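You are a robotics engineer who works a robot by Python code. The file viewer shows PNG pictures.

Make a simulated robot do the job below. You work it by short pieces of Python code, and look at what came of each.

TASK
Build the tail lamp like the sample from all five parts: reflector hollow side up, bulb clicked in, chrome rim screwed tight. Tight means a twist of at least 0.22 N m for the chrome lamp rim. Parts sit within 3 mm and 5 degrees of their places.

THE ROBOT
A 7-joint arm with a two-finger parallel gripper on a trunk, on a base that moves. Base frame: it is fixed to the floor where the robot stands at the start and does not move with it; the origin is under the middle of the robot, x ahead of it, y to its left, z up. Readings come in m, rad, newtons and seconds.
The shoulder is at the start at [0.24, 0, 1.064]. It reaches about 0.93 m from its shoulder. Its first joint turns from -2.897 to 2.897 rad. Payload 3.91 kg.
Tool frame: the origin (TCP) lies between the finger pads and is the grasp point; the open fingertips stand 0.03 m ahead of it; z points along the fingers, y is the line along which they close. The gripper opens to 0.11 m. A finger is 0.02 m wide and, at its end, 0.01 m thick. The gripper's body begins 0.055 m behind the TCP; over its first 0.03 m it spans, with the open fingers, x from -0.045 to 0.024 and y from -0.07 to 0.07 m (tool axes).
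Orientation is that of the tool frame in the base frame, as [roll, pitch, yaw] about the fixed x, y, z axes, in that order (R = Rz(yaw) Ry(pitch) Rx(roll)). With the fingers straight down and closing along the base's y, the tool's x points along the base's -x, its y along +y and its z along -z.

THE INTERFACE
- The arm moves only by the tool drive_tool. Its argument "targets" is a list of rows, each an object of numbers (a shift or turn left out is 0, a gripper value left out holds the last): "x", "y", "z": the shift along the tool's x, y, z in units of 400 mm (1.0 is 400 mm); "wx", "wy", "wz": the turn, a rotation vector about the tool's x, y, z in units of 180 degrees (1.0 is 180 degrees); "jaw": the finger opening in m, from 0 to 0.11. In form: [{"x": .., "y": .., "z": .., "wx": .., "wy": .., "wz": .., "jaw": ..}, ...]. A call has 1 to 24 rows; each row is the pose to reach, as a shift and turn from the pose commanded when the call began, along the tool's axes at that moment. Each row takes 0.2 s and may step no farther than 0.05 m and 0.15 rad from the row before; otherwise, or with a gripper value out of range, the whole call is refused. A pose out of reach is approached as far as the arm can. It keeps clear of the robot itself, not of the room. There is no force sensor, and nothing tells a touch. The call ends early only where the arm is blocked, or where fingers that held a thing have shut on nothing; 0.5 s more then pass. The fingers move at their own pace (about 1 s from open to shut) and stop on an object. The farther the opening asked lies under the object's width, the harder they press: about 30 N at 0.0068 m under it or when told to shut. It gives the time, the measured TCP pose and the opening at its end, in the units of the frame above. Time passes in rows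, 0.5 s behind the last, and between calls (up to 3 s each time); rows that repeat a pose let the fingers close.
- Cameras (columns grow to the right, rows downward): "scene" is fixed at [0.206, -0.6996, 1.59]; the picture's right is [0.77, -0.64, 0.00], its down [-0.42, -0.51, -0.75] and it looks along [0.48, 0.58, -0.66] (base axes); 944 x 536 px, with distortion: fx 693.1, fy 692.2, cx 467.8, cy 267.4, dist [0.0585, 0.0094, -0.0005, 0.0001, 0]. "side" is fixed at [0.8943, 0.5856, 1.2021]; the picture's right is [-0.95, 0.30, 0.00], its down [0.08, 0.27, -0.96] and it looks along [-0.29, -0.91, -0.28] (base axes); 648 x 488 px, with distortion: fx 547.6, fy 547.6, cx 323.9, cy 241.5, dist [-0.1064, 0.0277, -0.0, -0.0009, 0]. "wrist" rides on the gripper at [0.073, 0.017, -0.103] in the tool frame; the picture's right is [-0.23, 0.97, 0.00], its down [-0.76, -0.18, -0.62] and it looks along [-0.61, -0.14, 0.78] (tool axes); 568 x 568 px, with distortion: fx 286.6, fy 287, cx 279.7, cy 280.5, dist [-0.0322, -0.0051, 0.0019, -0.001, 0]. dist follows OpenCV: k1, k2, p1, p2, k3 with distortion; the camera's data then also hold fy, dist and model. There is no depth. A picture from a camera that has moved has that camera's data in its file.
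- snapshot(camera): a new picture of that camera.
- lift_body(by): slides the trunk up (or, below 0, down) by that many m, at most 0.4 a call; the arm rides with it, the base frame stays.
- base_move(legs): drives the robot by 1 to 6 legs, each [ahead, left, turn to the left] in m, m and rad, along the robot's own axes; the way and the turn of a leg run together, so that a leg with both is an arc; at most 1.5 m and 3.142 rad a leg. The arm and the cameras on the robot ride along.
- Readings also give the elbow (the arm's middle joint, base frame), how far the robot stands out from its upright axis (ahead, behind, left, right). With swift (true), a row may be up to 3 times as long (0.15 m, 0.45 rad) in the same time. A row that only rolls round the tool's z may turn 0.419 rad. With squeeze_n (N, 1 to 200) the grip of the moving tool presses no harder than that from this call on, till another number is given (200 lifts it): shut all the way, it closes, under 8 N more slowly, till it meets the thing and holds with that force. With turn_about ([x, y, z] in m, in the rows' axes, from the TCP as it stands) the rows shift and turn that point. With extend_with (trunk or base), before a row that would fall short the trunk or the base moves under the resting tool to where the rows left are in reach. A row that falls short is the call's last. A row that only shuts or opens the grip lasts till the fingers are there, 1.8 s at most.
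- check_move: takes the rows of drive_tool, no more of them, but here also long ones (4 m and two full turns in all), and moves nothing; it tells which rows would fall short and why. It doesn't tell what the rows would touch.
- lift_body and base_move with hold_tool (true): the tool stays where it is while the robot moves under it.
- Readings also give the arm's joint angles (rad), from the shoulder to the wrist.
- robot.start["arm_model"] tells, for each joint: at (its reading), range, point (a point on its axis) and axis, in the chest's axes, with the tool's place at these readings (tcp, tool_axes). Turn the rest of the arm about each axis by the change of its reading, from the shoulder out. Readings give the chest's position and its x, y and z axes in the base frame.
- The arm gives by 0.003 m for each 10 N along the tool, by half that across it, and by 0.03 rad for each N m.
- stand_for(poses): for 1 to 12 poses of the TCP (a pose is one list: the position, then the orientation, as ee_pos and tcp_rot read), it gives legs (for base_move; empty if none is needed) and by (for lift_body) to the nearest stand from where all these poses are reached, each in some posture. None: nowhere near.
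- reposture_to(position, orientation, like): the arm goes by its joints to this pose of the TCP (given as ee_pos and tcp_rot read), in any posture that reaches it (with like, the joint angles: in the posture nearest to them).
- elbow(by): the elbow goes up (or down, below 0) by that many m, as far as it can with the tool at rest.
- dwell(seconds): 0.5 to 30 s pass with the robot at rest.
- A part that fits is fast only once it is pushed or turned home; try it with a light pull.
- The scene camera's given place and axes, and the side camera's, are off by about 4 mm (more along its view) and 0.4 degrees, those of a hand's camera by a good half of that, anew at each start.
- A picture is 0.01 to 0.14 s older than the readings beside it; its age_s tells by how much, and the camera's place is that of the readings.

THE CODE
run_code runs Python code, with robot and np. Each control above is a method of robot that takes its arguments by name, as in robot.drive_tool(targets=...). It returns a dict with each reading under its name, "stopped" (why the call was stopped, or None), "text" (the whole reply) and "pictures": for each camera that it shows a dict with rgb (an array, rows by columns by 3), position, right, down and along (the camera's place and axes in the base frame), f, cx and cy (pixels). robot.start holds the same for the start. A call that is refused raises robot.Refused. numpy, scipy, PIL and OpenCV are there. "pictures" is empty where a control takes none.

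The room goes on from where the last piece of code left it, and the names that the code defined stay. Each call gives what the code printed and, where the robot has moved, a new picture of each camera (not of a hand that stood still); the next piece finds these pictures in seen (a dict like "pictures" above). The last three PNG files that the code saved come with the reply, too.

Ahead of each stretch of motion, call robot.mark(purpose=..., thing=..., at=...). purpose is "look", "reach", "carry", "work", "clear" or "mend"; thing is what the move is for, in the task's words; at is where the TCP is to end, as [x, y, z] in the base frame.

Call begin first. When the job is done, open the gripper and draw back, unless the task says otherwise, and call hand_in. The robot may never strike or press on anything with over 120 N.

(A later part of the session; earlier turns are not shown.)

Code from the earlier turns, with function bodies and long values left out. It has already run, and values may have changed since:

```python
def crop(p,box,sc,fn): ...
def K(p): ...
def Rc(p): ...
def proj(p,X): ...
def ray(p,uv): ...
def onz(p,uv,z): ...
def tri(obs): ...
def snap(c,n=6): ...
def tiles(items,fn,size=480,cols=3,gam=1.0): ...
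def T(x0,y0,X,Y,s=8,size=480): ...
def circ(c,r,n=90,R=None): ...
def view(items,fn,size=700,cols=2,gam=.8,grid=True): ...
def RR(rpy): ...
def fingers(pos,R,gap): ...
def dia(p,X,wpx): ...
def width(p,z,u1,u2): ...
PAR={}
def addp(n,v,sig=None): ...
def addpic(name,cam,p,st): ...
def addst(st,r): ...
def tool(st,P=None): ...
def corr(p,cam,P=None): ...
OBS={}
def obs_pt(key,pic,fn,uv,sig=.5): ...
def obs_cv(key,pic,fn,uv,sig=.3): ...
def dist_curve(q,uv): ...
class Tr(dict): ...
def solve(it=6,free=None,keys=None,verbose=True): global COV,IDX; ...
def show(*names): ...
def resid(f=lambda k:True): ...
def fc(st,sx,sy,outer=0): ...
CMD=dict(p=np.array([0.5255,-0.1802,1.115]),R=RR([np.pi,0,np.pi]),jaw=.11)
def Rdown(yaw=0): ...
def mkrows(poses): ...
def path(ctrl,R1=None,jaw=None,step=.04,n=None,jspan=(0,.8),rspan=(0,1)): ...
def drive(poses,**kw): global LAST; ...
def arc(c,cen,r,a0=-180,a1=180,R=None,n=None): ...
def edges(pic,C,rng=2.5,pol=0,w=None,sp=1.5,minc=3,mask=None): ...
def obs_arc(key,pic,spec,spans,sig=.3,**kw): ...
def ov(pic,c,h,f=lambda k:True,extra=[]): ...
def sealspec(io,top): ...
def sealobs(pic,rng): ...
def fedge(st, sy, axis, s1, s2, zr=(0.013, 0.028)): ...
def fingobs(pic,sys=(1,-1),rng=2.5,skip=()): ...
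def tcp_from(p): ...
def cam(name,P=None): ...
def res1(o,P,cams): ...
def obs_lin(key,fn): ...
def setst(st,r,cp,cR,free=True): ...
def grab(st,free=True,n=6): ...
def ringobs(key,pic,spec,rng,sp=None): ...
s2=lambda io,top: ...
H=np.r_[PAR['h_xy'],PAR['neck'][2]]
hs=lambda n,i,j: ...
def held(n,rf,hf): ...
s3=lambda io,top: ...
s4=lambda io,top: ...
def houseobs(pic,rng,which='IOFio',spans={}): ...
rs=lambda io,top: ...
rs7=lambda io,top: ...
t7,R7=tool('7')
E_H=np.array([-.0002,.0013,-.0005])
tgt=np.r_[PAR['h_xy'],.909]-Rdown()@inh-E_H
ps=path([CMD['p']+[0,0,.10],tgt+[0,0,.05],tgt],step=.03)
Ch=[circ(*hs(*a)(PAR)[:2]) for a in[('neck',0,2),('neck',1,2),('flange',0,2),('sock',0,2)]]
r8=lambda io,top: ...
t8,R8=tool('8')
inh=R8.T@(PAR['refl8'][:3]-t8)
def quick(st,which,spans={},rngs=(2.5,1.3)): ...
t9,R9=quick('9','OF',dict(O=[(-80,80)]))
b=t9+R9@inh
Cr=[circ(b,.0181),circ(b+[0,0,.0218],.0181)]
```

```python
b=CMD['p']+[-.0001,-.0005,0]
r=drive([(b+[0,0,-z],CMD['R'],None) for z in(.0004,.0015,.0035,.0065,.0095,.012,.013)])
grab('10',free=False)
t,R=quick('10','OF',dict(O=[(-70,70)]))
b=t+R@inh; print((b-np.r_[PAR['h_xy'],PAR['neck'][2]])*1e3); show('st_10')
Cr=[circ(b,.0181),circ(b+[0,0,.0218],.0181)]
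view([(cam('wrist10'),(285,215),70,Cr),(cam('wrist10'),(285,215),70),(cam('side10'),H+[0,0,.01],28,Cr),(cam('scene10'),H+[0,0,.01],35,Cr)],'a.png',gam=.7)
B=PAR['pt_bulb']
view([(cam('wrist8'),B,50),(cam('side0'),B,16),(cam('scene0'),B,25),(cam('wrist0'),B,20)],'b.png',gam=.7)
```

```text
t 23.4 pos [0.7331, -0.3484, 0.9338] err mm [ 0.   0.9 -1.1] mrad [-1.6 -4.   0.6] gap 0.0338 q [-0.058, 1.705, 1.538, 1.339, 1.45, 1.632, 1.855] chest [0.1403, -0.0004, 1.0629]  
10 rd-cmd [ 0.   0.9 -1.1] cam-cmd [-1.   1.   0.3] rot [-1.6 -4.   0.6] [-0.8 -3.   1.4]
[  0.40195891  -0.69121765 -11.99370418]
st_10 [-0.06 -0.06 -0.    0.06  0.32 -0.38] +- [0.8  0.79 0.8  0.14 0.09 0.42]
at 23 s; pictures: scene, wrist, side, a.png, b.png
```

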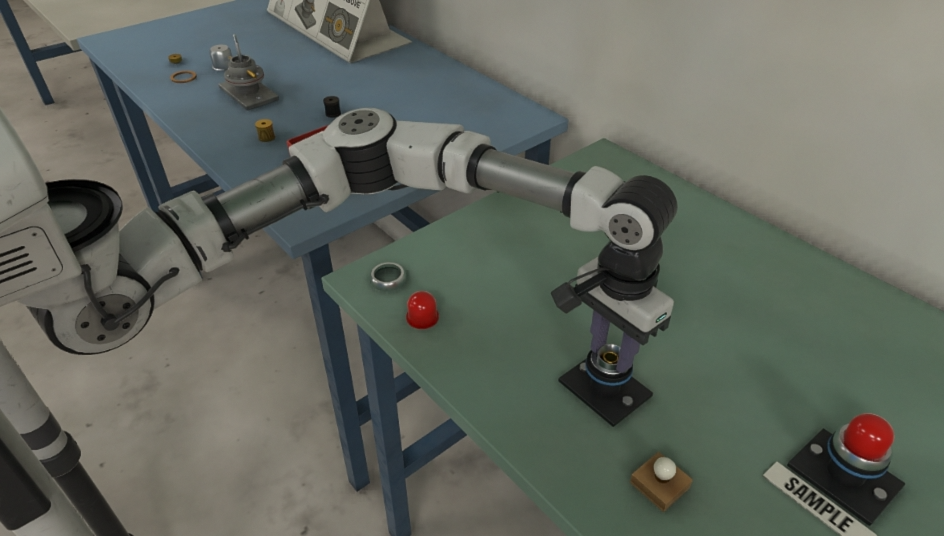

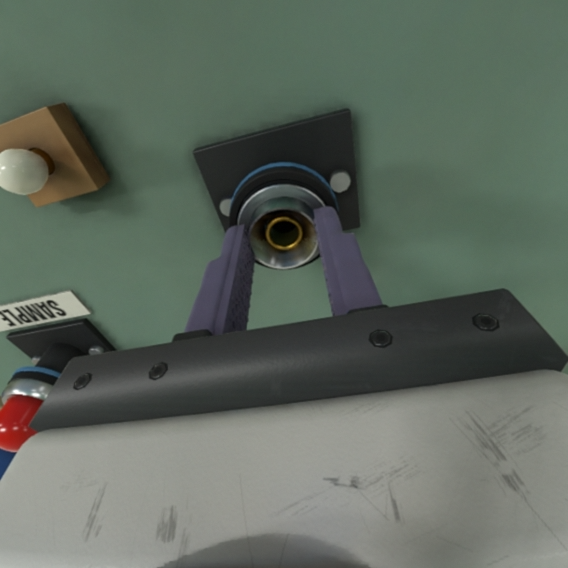

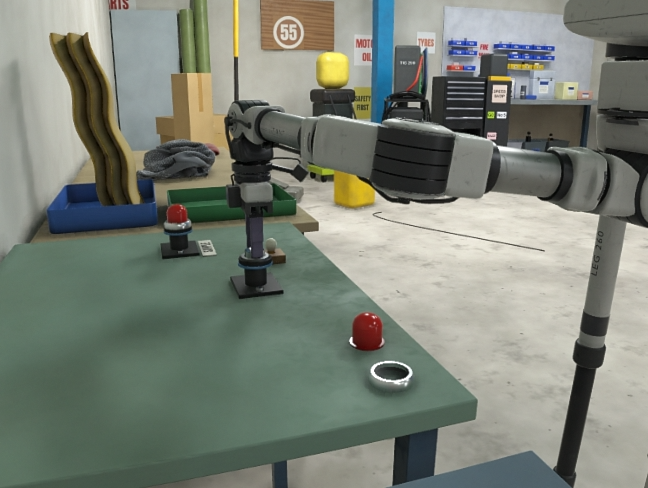

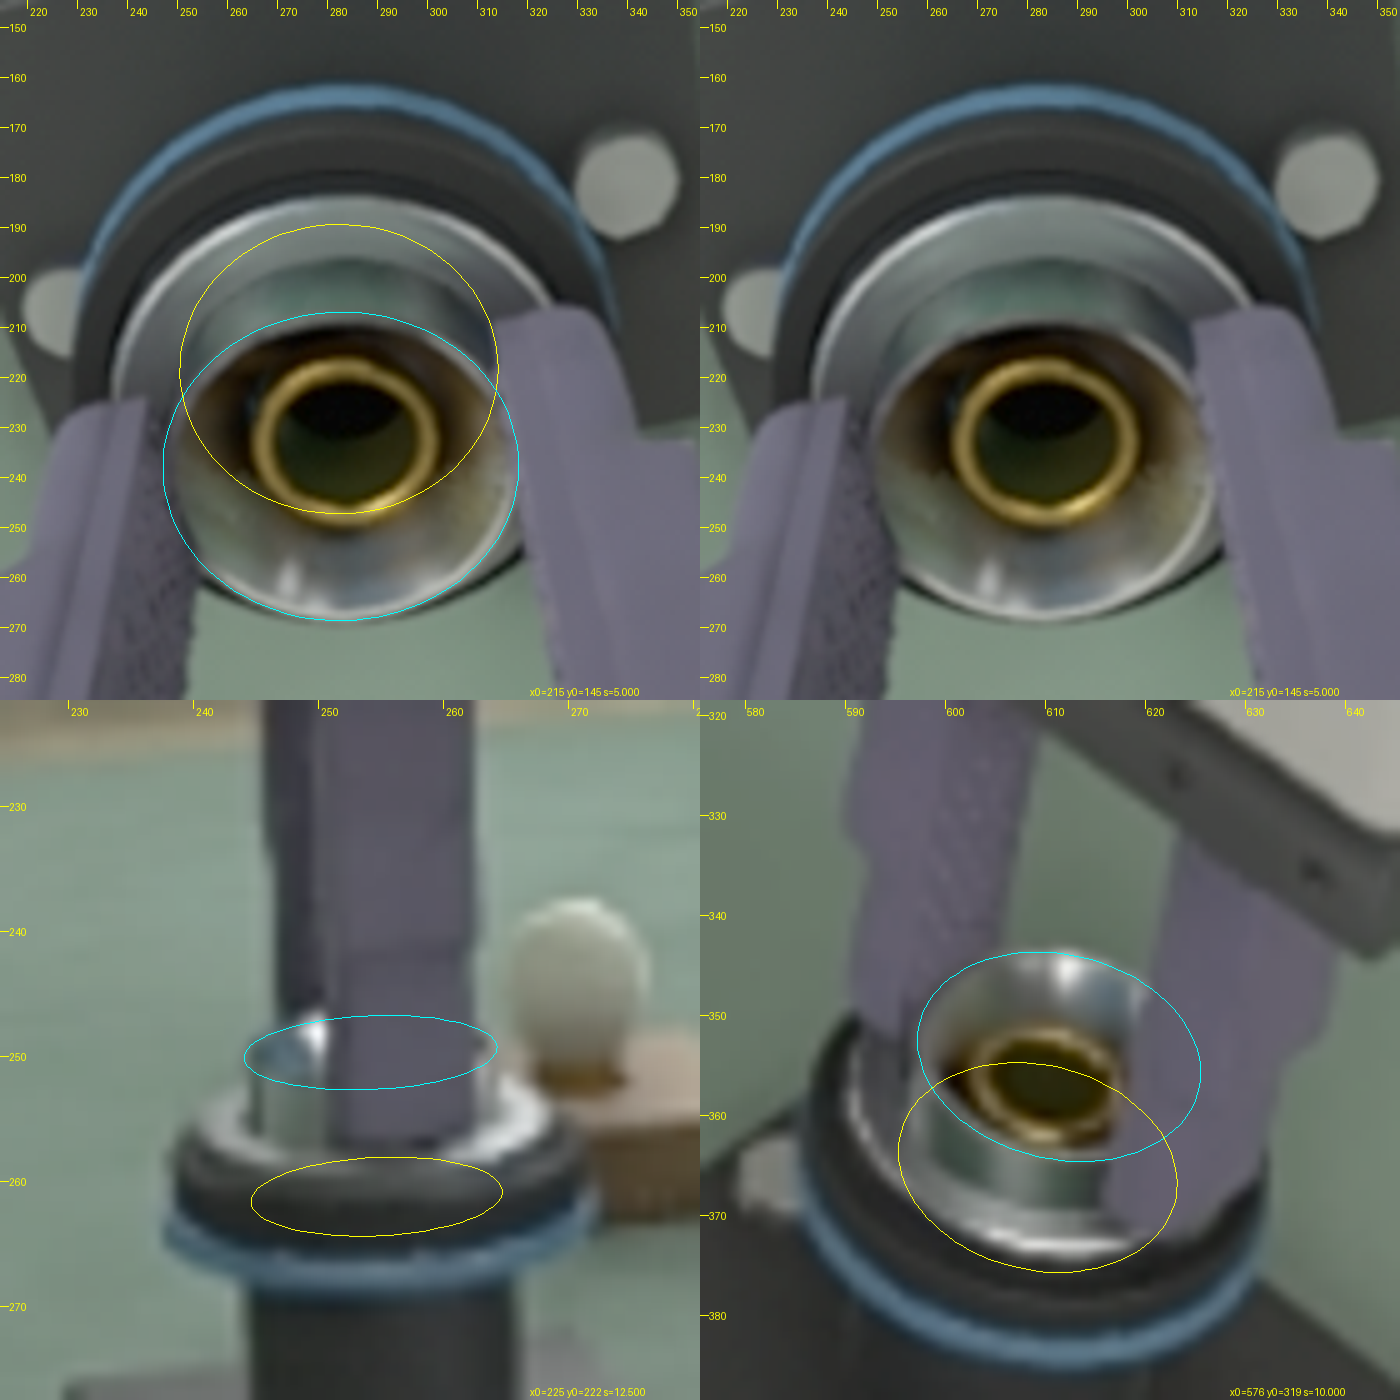

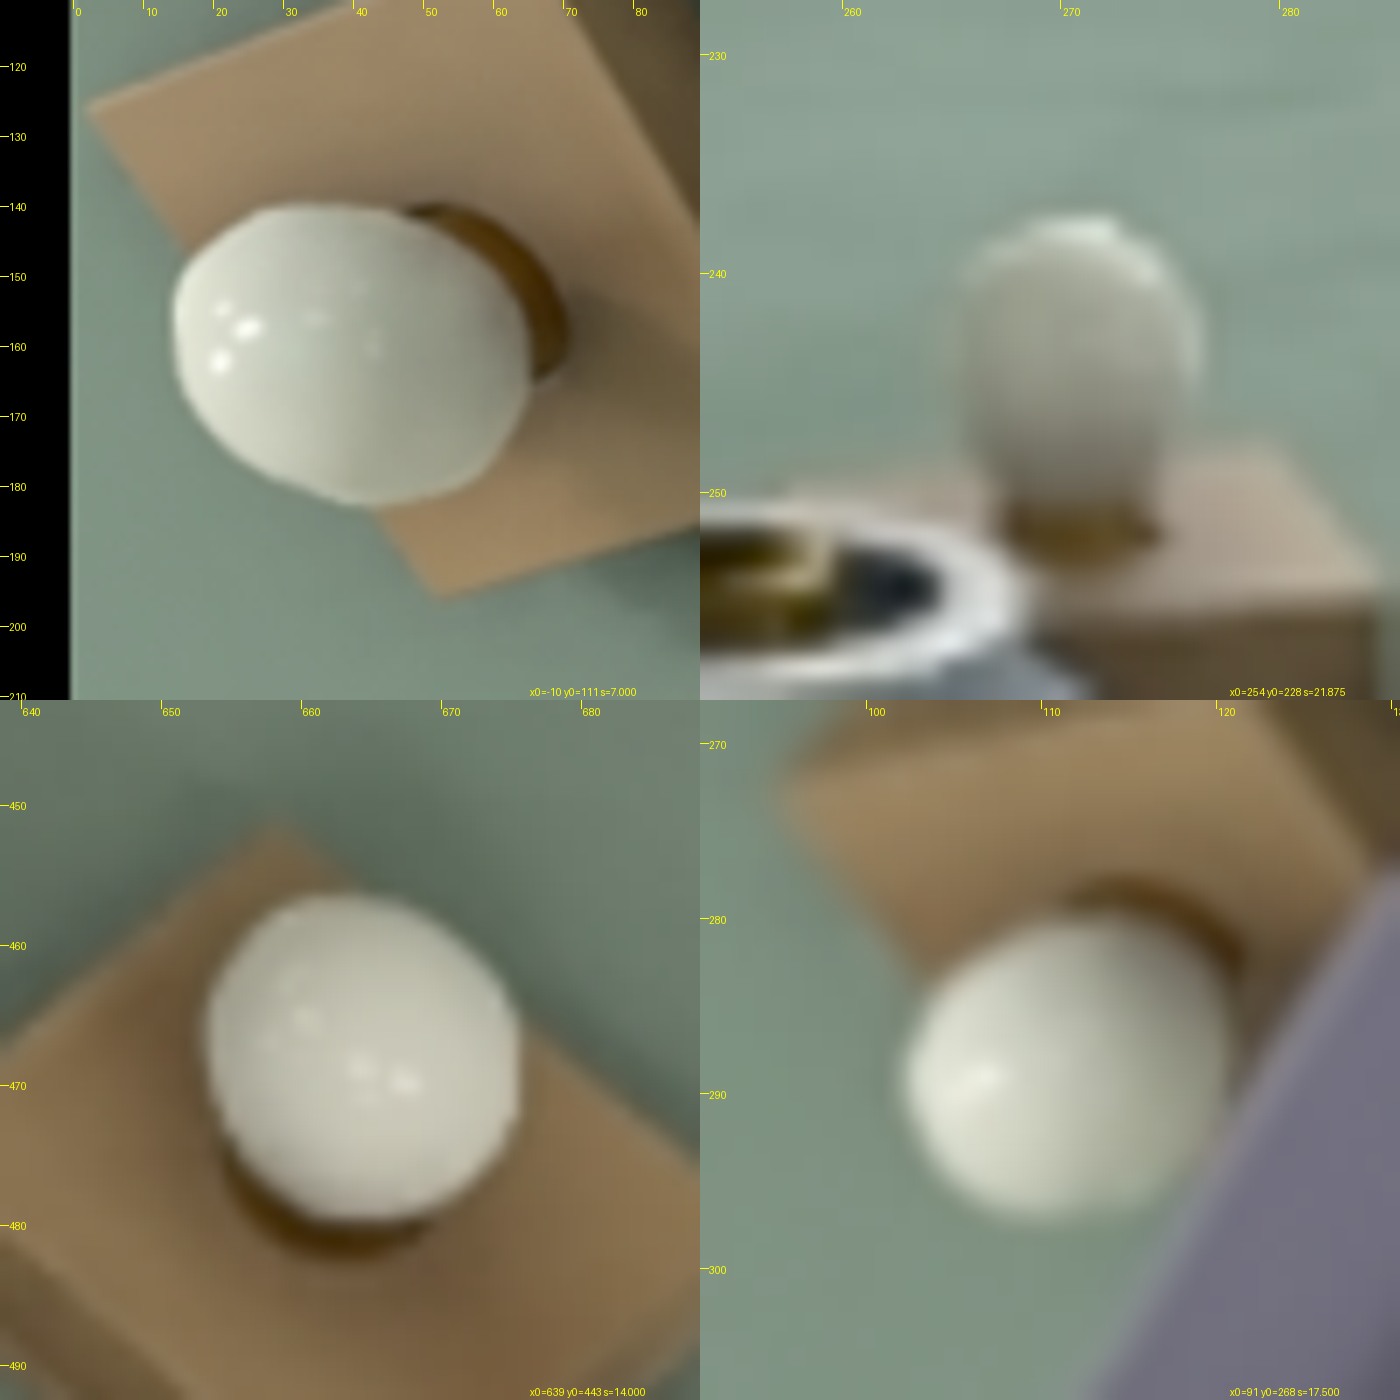

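```python
robot.mark(purpose="clear",thing="reflector",at=(CMD['p']+[0,0,.022]).tolist())
r=drive([(CMD['p'],CMD['R'],.048)]+[(CMD['p']+[0,0,z],CMD['R'],None) for z in(.008,.022)])
tgt=np.r_[PAR['pt_bulb'][:2],.928]-E_H
robot.mark(purpose="reach",thing="bulb",at=[tgt[0],tgt[1],.900])
ps=path([CMD['p']+[-.012,-.03,.02],tgt+[0,0,.04],tgt],step=.04)
r=drive(ps)
grab('11')
view([(cam('wrist11'),B,60),(cam('side11'),B,22),(cam('scene11'),B,35),(cam('scene11'),H,30)],'b.png',gam=.7)
```

```text
t 24.9 pos [0.7315, -0.3498, 0.956] err mm [-1.6 -0.5 -0.9] mrad [-3.6 -4.   0.6] gap 0.0478 q [-0.054, 1.733, 1.515, 1.326, 1.428, 1.662, 1.859] chest [0.1404, -0.0004, 1.0629]  
t 26.5 pos [0.6749, -0.4899, 0.9286] err mm [-0.1  0.4  0.1] mrad [-1.6 -4.   0.6] gap 0.0478 q [0.316, 1.698, 1.578, 1.052, 1.461, 1.627, 1.772] chest [0.1403, -0.0004, 1.0629]  
11 rd-cmd [-0.1  0.4  0.1] cam-cmd [-1.   1.9 -1. ] rot [-1.6 -4.   0.6] [ 1.5 -3.5  1.1]
at 27 s; pictures: scene, wrist, side, b.png
```

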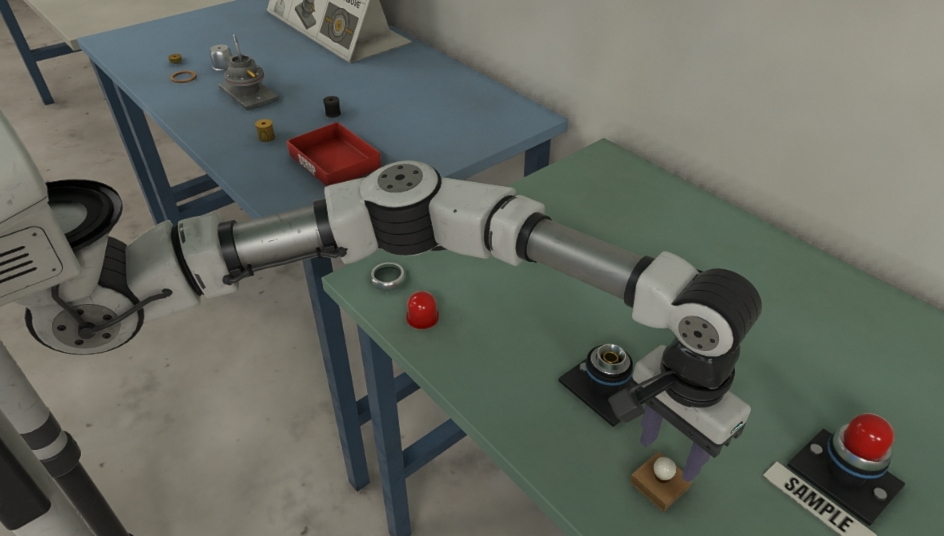

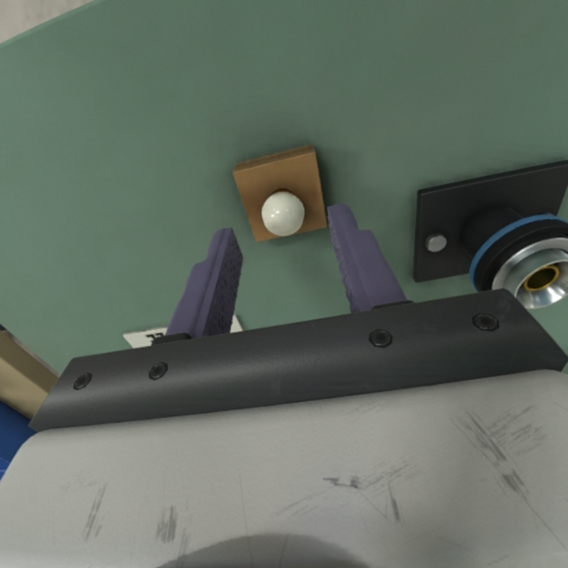

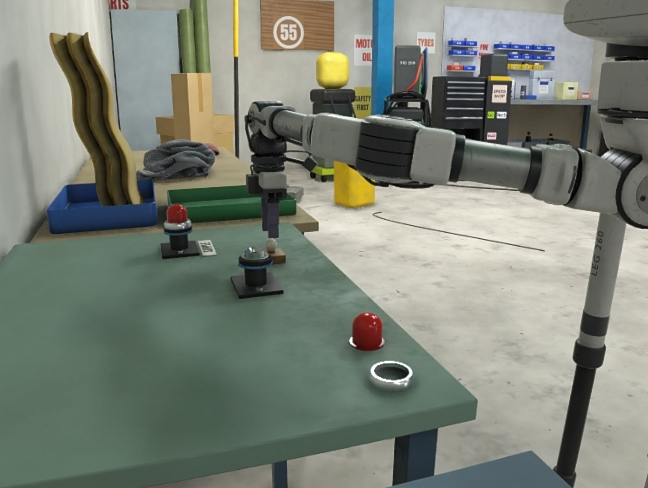

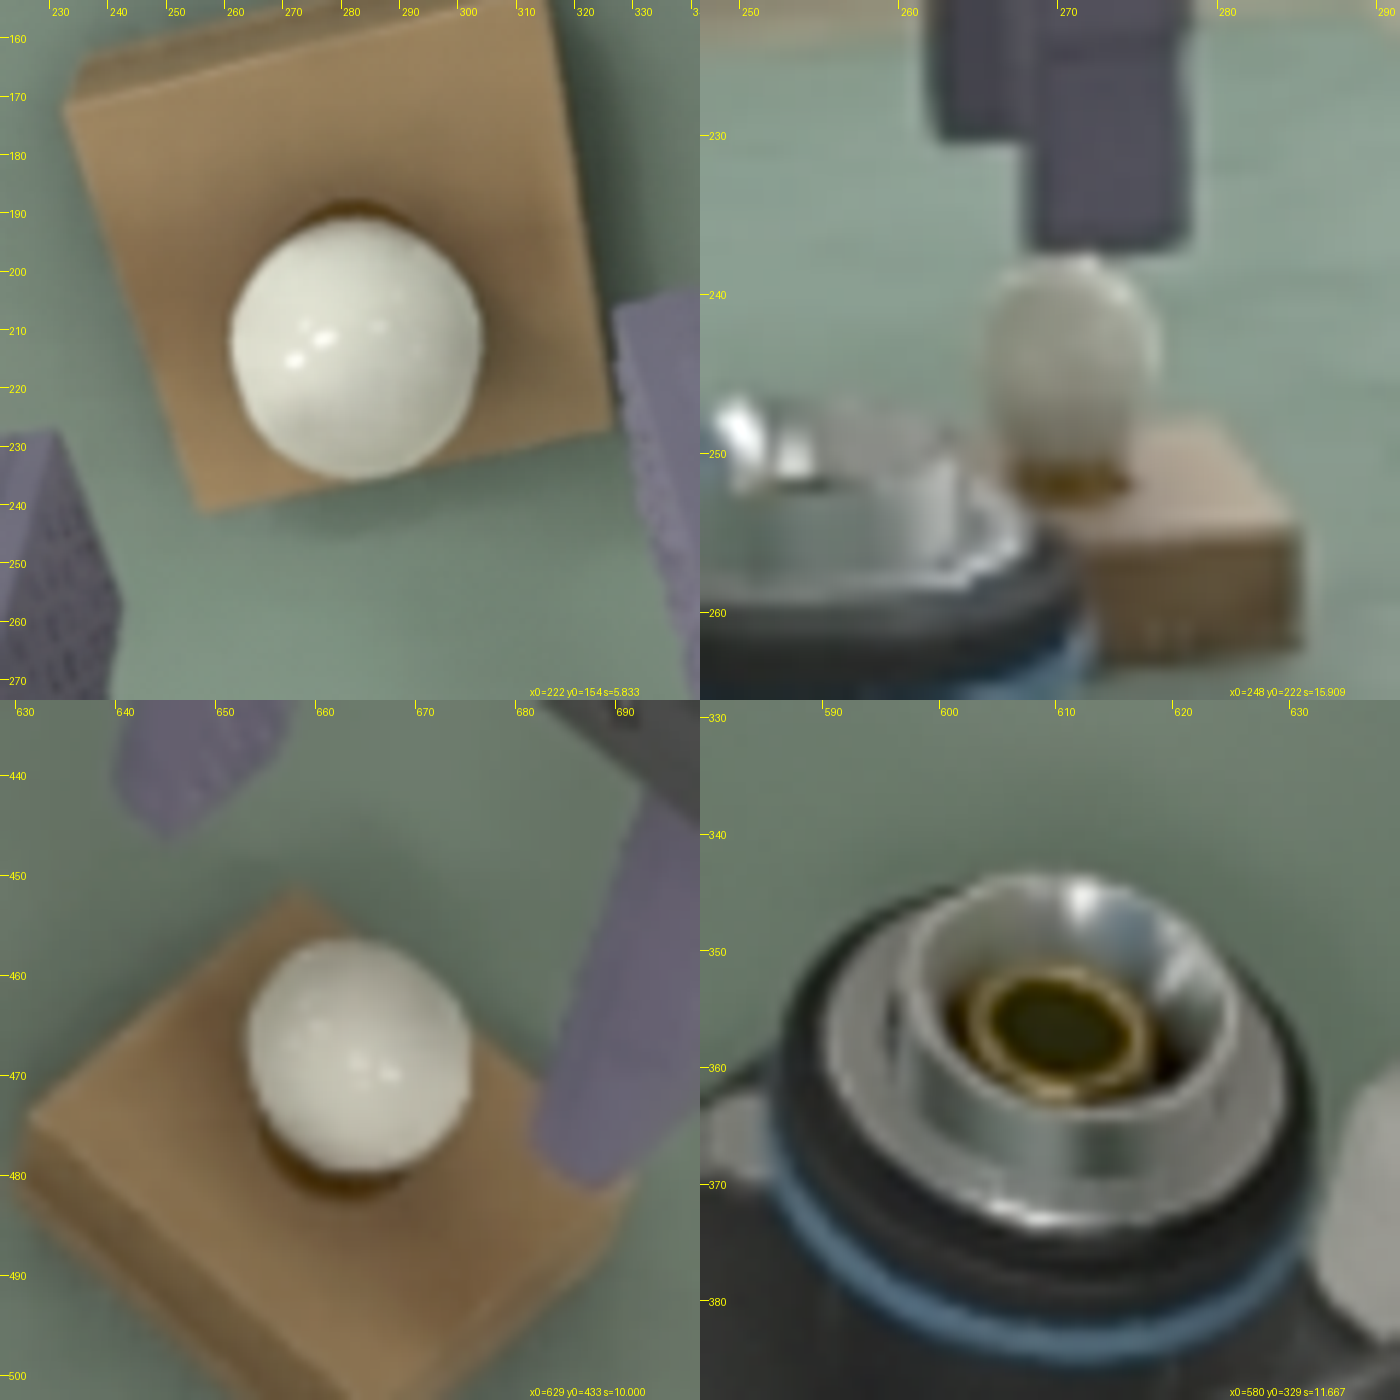

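```python
def ellsil(c,cen,a,h,R=None,a0=0,a1=360,n=91):
    R=np.eye(3) if R is None else R; Sx=np.array([a,a,h])
    v=(R.T@(c['position']-cen))/Sx; d=np.linalg.norm(v); v/=d
    e1=np.array([0,0,-1.])+v*v[2]; e1/=np.linalg.norm(e1); e2=np.cross(v,e1)
    t=np.radians(np.linspace(a0,a1,n))
    return cen+((v/d+np.sqrt(1-1/d**2)*(np.cos(t)[:,None]*e1+np.sin(t)[:,None]*e2))*Sx)@R.T
def obs_ell(key,pic,spec,spans,sig=.5,**kw):
    c=cam(pic); E=np.vstack([edges(pic,ellsil(c,*spec(PAR),a0=a,a1=b),**kw) for a,b in spans])
    if len(E): obs_cv(key+'@'+pic,pic,lambda P,c:ellsil(c,*spec(P)),E,sig)
addp('bulb',B); addp('glass',[.012,.0145]); addp('collar',[.009,.018])
for k in [k for k in OBS if k.startswith('pt_bulb')]: OBS.pop(k)
bs=lambda P:(P['bulb'],P['glass'][0],P['glass'][1],None)
cs=lambda P:(P['bulb']-[0,0,P['collar'][1]],P['collar'][0],None)
for rng in(3,1.5):
    for pic in['wrist11','wrist8','wrist3','scene0']:
        obs_ell('gl',pic,bs,[(0,360)],w=[0,0,-1],rng=rng)
        obs_arc('col',pic,cs,[(-45,45)],pol=1,rng=min(rng,2))
    obs_ell('gl','side0',bs,[(80,290)],w=[-1,.6,0],rng=1.5,minc=2)
    obs_arc('col','side0',cs,[(-50,50)],pol=1,rng=1.5)
    houseobs('wrist11',rng,'F',dict(F=[(-40,50)]))
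    fingobs('scene11',(1,),1.5); fingobs('side11',(1,),1.5,skip=[(1,0,1,1),(1,2,-1,-1),(1,1,-1,1)])
    solve(2)
show('bulb','glass','collar','st_11','tz','neck','h_xy'); resid(lambda k:k[:3] in('gl@','col') or k.endswith('11'))
view([ov('wrist11',B,40),ov('side0',B,16),ov('scene0',B,20),ov('wrist8',B,45)],'b.png',gam=.7)
```

```text
bulb [ 674.89 -488.96  875.6 ] +- [0.26 0.27 0.64]
glass [12.37 14.35] +- [0.09 0.29]
collar [ 9.04 16.62] +- [0.19 0.35]
st_11 [ 0.25 -0.09 -0.04 -0.03  1.01 -0.5 ] +- [0.76 0.79 0.72 0.23 0.25 0.28]
tz [840.91] +- [0.57]
neck [ 25.12  18.58 901.15] +- [0.05 0.05 0.58]
h_xy [ 733.42 -348.57] +- [0.22 0.18]
  rd11 3 mean 0.01 rms 0.80
  rw11 3 mean 0.56 rms 1.03
  rc11 3 mean 0.36 rms 0.47
  gl@wrist11 90 mean -0.03 rms 0.28
  col@wrist11 15 mean -0.04 rms 0.14
  gl@wrist8 99 mean 0.03 rms 0.36
  col@wrist8 16 mean 0.01 rms 0.07
  gl@wrist3 103 mean -0.02 rms 0.42
  col@wrist3 16 mean 0.01 rms 0.09
  gl@scene0 47 mean 0.08 rms 0.22
  col@scene0 8 mean 0.04 rms 0.14
  gl@side0 14 mean -0.21 rms 0.25
  col@side0 4 mean -0.06 rms 0.15
  flB@wrist11 56 mean -0.01 rms 0.09
  fe1_0_-1_1@scene11 7 mean -0.02 rms 0.16
  fe1_1_1_1@scene11 3 mean 0.08 rms 0.19
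  fe1_2_1_1@scene11 4 mean 0.14 rms 0.19
  fe1_2_-1_-1@scene11 4 mean -0.21 rms 0.24
  fe1_2_1_1@side11 4 mean 0.07 rms 0.15
at 27 s; pictures: b.png
```

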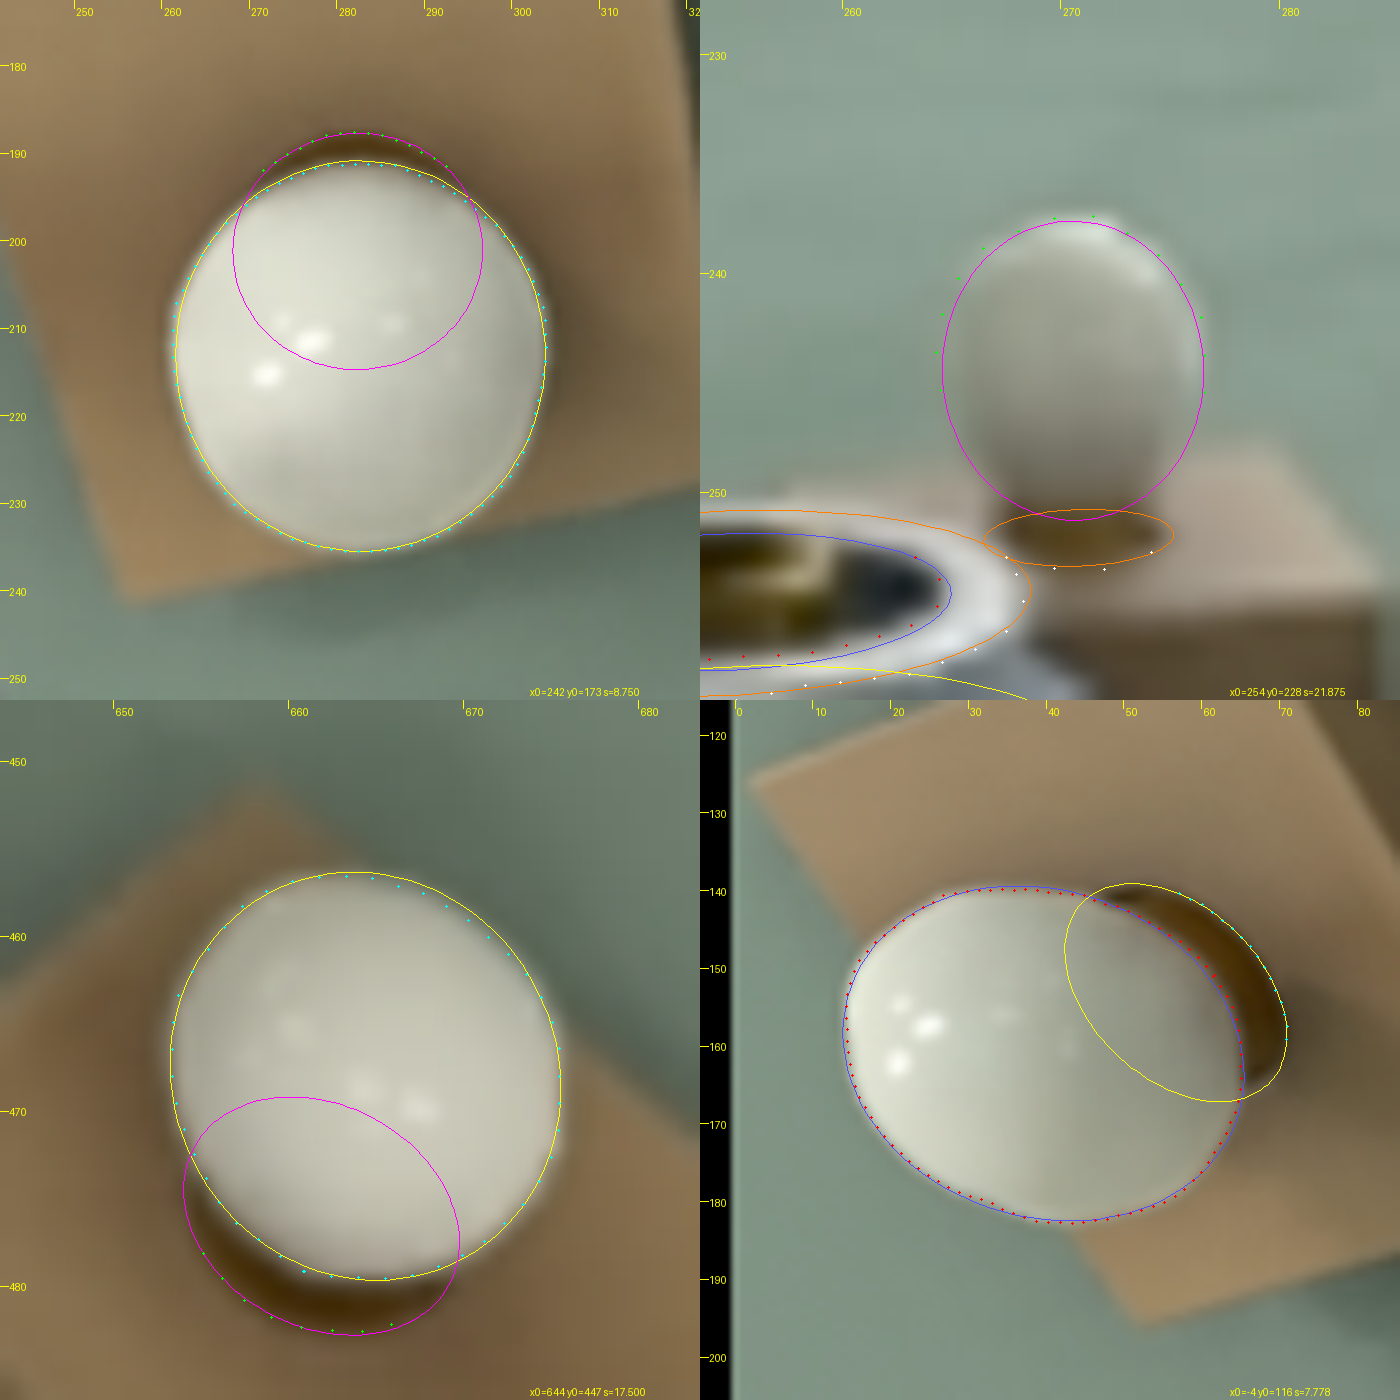

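```python
t,R=tool('11'); g=np.r_[PAR['bulb'][:2],.9013]
ps=path([CMD['p']+g-t],n=4); ps.append((ps[-1][0],ps[-1][1],0.))
r=drive(ps,squeeze_n=25)
grab('12')
view([(cam(k),B,h,[ellsil(cam(k),*bs(PAR)),circ(*cs(PAR)[:2])]) for k,h in[('wrist12',50),('scene12',25)]],'b.png',gam=.7)
```

```text
t 29.1 pos [0.6756, -0.4897, 0.901] err mm [ 0.7  0.3 -0.8] mrad [-1.6 -4.   0.6] gap 0.0232 q [0.311, 1.663, 1.597, 1.065, 1.48, 1.592, 1.768] chest [0.1403, -0.0004, 1.0629]  
12 rd-cmd [ 0.7  0.3 -0.8] cam-cmd [-0.   1.1 -0.1] rot [-1.6 -4.   0.6] [ 0.2 -3.6  1.9]
at 29 s; pictures: scene, wrist, side, b.png
```

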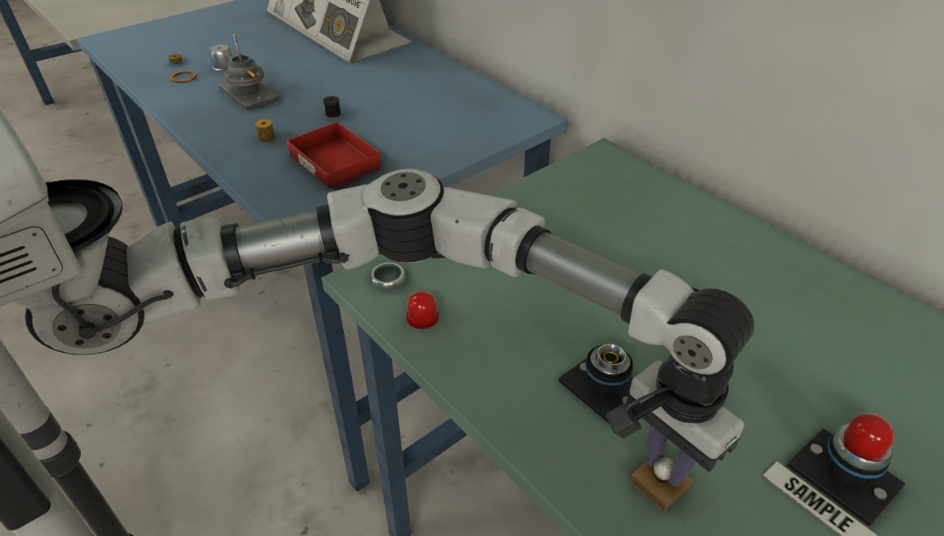

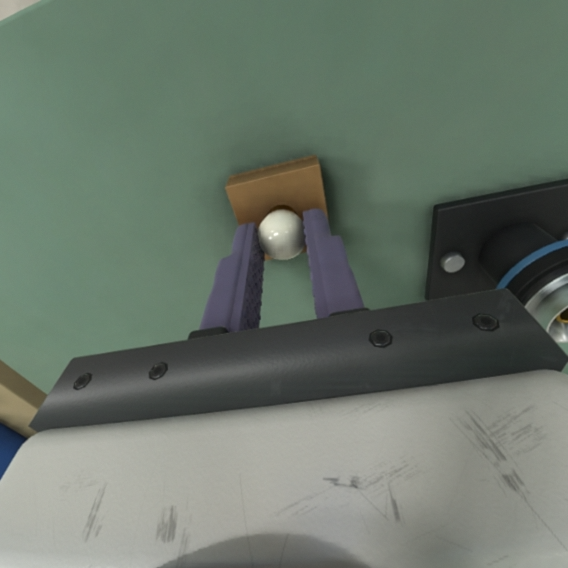

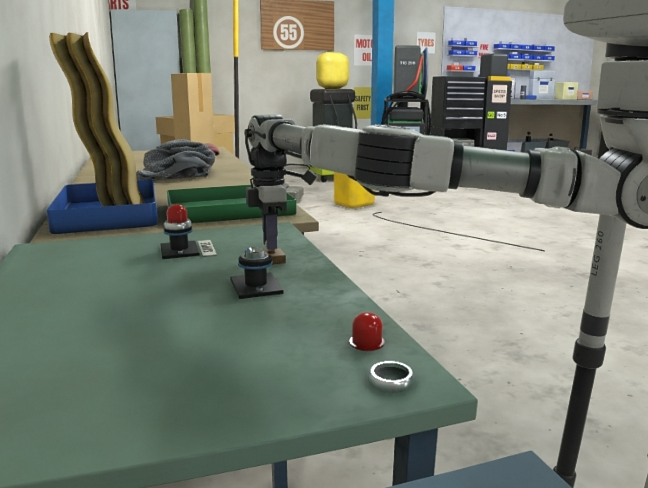

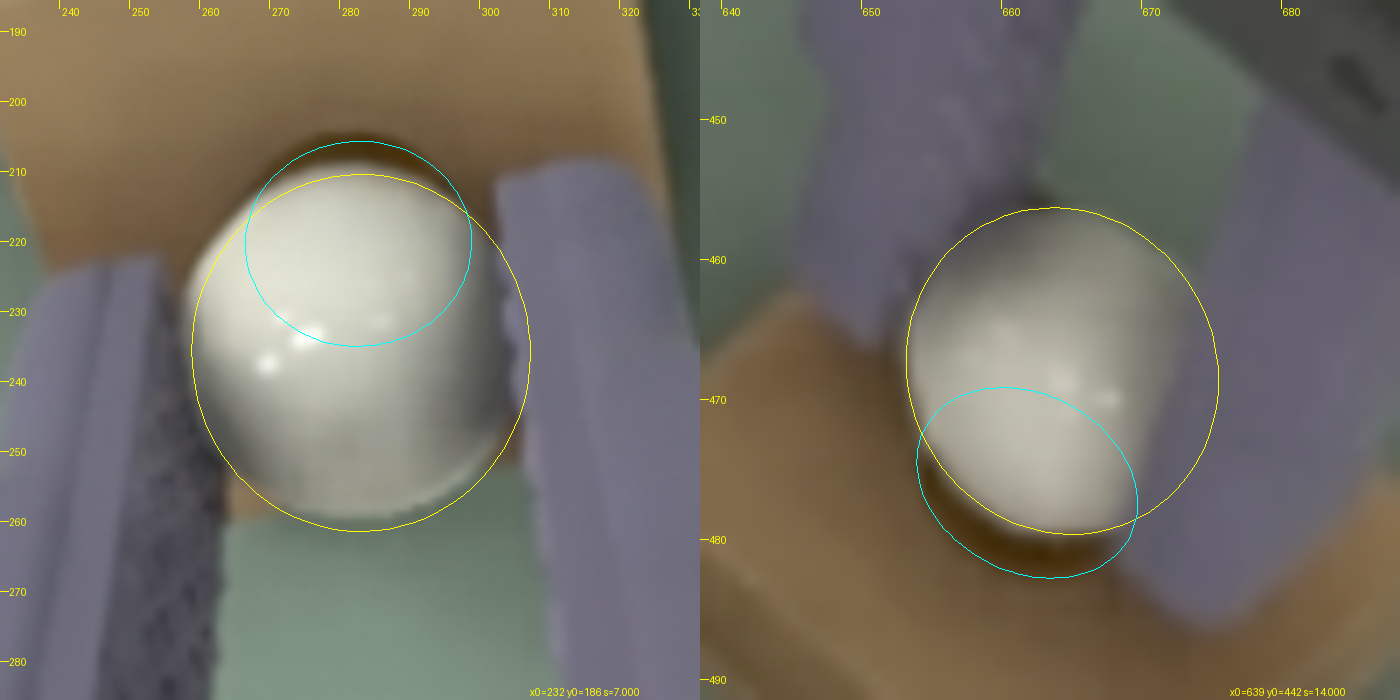

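```python
tgt=np.r_[PAR['h_xy'],.975]-[-.0005,.0008,-.0005]
robot.mark(purpose="carry",thing="bulb",at=[tgt[0],tgt[1],.948])
def chain(pre,ctrl,**kw):
    keep=dict(CMD); CMD['p'],CMD['R']=pre[-1][0],pre[-1][1]
    try: ps=path(ctrl,**kw)
    finally: CMD.update(keep)
    return pre+ps
pre=[(CMD['p']+[0,0,z],CMD['R'],None) for z in(.004,.012,.022)]
ps=chain(pre,[CMD['p']+[0,0,.11],tgt+[0,0,.045],tgt],step=.034)
print(np.round([p[0] for p in ps],3))
r=drive(ps)
grab('13')
t,R=quick('13','OF',dict(O=[(-70,70)]))
b=t-[0,0,.026]
view([(cam('wrist13'),(285,210),60),(cam('side13'),b-[0,0,.015],22),(cam('scene13'),b-[0,0,.015],30),(cam('scene13'),B,30)],'b.png',gam=.7)
```

```text
[[ 0.675 -0.49   0.906]
 [ 0.675 -0.49   0.914]
 [ 0.675 -0.49   0.924]
 [ 0.675 -0.49   0.931]
 [ 0.677 -0.485  0.95 ]
 [ 0.684 -0.469  0.974]
 [ 0.694 -0.445  0.991]
 [ 0.705 -0.419  1.   ]
 [ 0.717 -0.391  1.002]
 [ 0.728 -0.364  0.996]
 [ 0.733 -0.35   0.982]
 [ 0.734 -0.349  0.975]]
t 31.9 pos [0.7338, -0.348, 0.9745] err mm [-0.1  1.4 -1. ] mrad [-1.6 -2.   0.6] gap 0.0232 q [-0.049, 1.759, 1.504, 1.304, 1.407, 1.684, 1.871] chest [0.1403, -0.0004, 1.0629]  
13 rd-cmd [-0.1  1.4 -1. ] cam-cmd [-0.2  2.4 -0.9] rot [-1.6 -2.   0.6] [-0.  -2.5  0.9]
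at 32 s; pictures: scene, wrist, side, b.png
```

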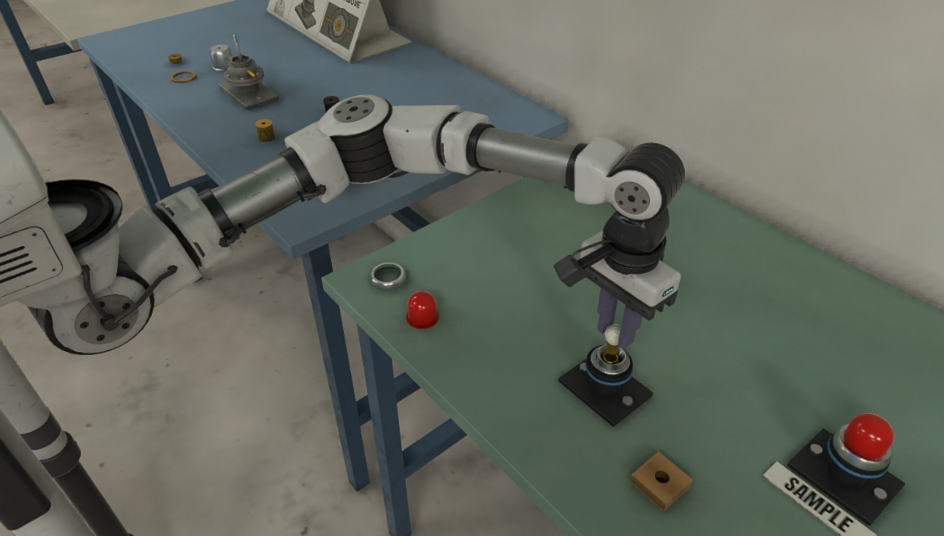

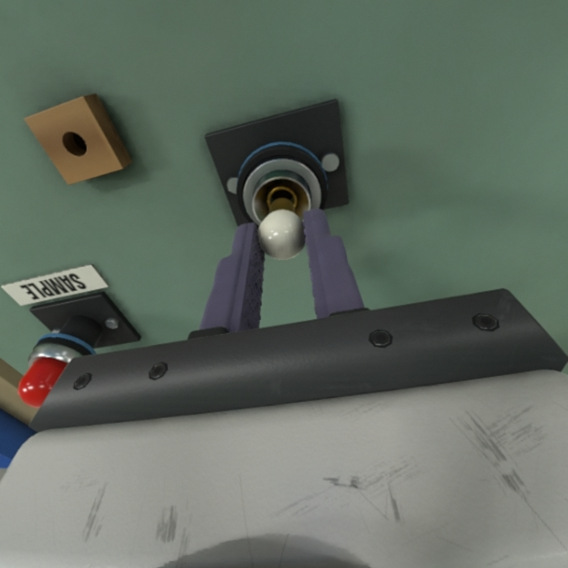

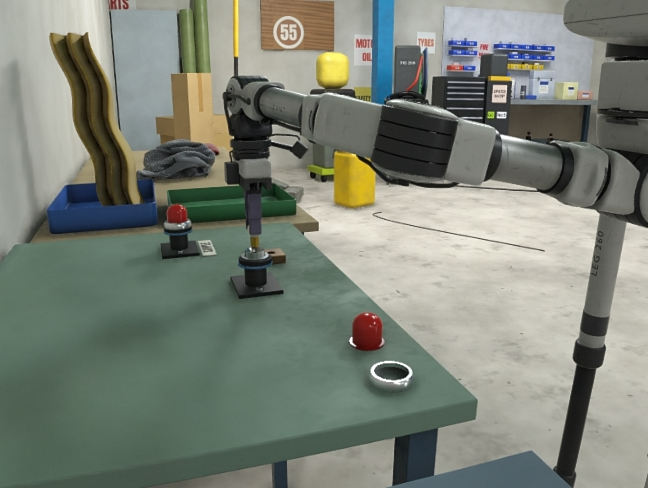

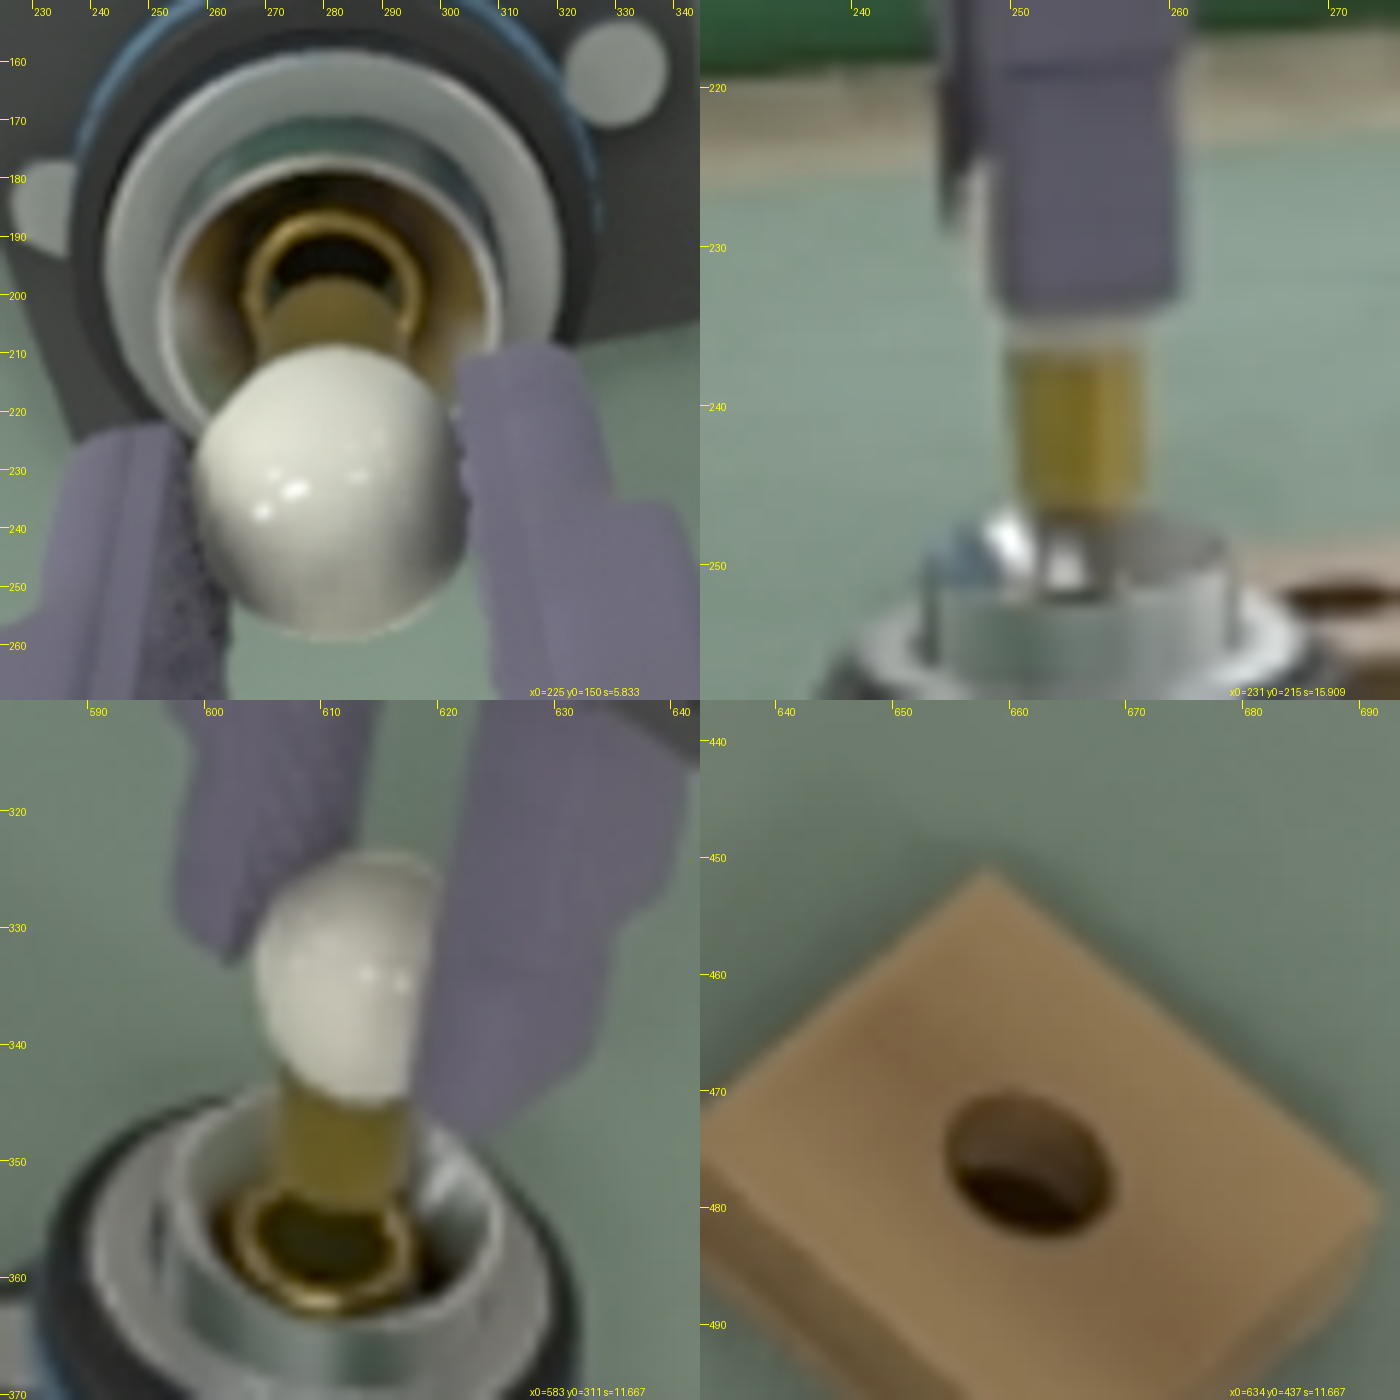

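```python
addp('b13',np.r_[t-[0,0,.058],0,0],np.array([1,1,1,.02,.04])); addp('base',[.0073,.032,.020])
def cylsil(c,cen,r,R,side,h0,h1):
    ax=R[:,2]; v=c['position']-cen; v-=ax*(v@ax); d=np.linalg.norm(v); v/=d; n=np.cross(ax,v)*side
    o=r*(v*r/d+n*np.sqrt(1-(r/d)**2)); hh=np.linspace(h0,h1,6)[::side]
    return cen+o+hh[:,None]*ax
def obs_cyl(key,pic,spec,side,h0,h1,sig=.3,**kw):
    f=lambda P,c:cylsil(c,*spec(P),side,h0,h1)
    E=edges(pic,f(PAR,cam(pic)),sp=1.,**kw)
    if len(E): obs_cv(f'{key}{side}@{pic}',pic,f,E,sig)
def bulbobs(st,rng):
    n='b'+st
    bb=held(n,lambda P:P['base'][0],lambda P:0); bt=held(n,lambda P:P['base'][0],lambda P:P['base'][2])
    def gs(P):
        c,_,R=held(n,lambda P:0,lambda P:P['base'][1])(P); return c,P['glass'][0],P['glass'][1],R
    return bb,bt,gs
bb,bt,gs=bulbobs('13',0)
for rng in(2.5,1.3):
    obs_arc('bB','wrist13',bb,[(-55,55)],w=[-1,0,0],rng=rng)
    obs_arc('bB','scene13',bb,[(-45,35)],w=[-1,0,0],rng=min(rng,2))
    obs_arc('bT','side13',bt,[(-50,50)],w=[0,0,-1],rng=min(rng,2))
    for s in(1,-1): obs_cyl('bS','side13',bb,s,.003,.016,w=[0,-.5,-.5],rng=1.5)
    obs_cyl('bS','scene13',bb,-1,.003,.014,w=[0,-.5,-.5],rng=1.5,sig=.5)
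    obs_ell('gl','wrist13',gs,[(-60,60),(145,215)],w=[-.5,0,-.5],rng=rng)
    obs_ell('gl','scene13',gs,[(-150,10)],w=[-.5,0,-.5],rng=1.5)
    houseobs('wrist13',1.5,'io',dict(i=[(-80,80)],o=[(-80,80)]))
    solve(3,free=['b13','base','st_13'],keys=lambda k:k.endswith('13'))
show('b13','base','st_13','sock'); print((PAR['b13'][:3]-np.r_[PAR['h_xy'],PAR['sock'][2]])*1e3)
t,R=tool('13'); inh=R.T@(PAR['b13'][:3]-t); print(inh*1e3)
resid(lambda k:k.endswith('13'))
b=PAR['b13'][:3]+[0,0,.01]
view([ov('wrist13',(282,215),50),ov('side13',b,18),ov('scene13',b,25)],'b.png',gam=.7)
```

```text
b13 [ 732.68 -348.45  918.51    3.74   15.41] +- [ 0.39  0.15  0.45  7.62 16.53]
base [ 7.28 29.68 18.6 ] +- [0.33 0.64 0.51]
st_13 [-0.14 -0.09  0.    0.02  0.96 -0.78] +- [0.79 0.78 0.8  0.1  0.08 0.27]
sock [  9.66   7.76 905.17] +- [0. 0. 0.]
[-0.74384831  0.12252022 13.33677171]
[ 1.39737513  0.01376373 56.2082779 ]
  rd13 3 mean -0.02 rms 0.47
  rw13 3 mean -0.34 rms 0.98
  rc13 3 mean 0.18 rms 0.55
  neckO@wrist13 66 mean -0.03 rms 0.20
  flB@wrist13 45 mean -0.06 rms 0.15
  bB@wrist13 15 mean -0.02 rms 0.09
  bB@scene13 5 mean 0.07 rms 0.18
  bT@side13 4 mean -0.00 rms 0.05
  bS-1@scene13 1 mean 0.81 rms 0.81
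  gl@wrist13 47 mean 0.08 rms 0.29
  gl@scene13 19 mean -0.03 rms 0.21
  sockI@wrist13 22 mean -0.02 rms 0.34
  sockO@wrist13 28 mean 0.12 rms 0.29
at 32 s; pictures: b.png
```

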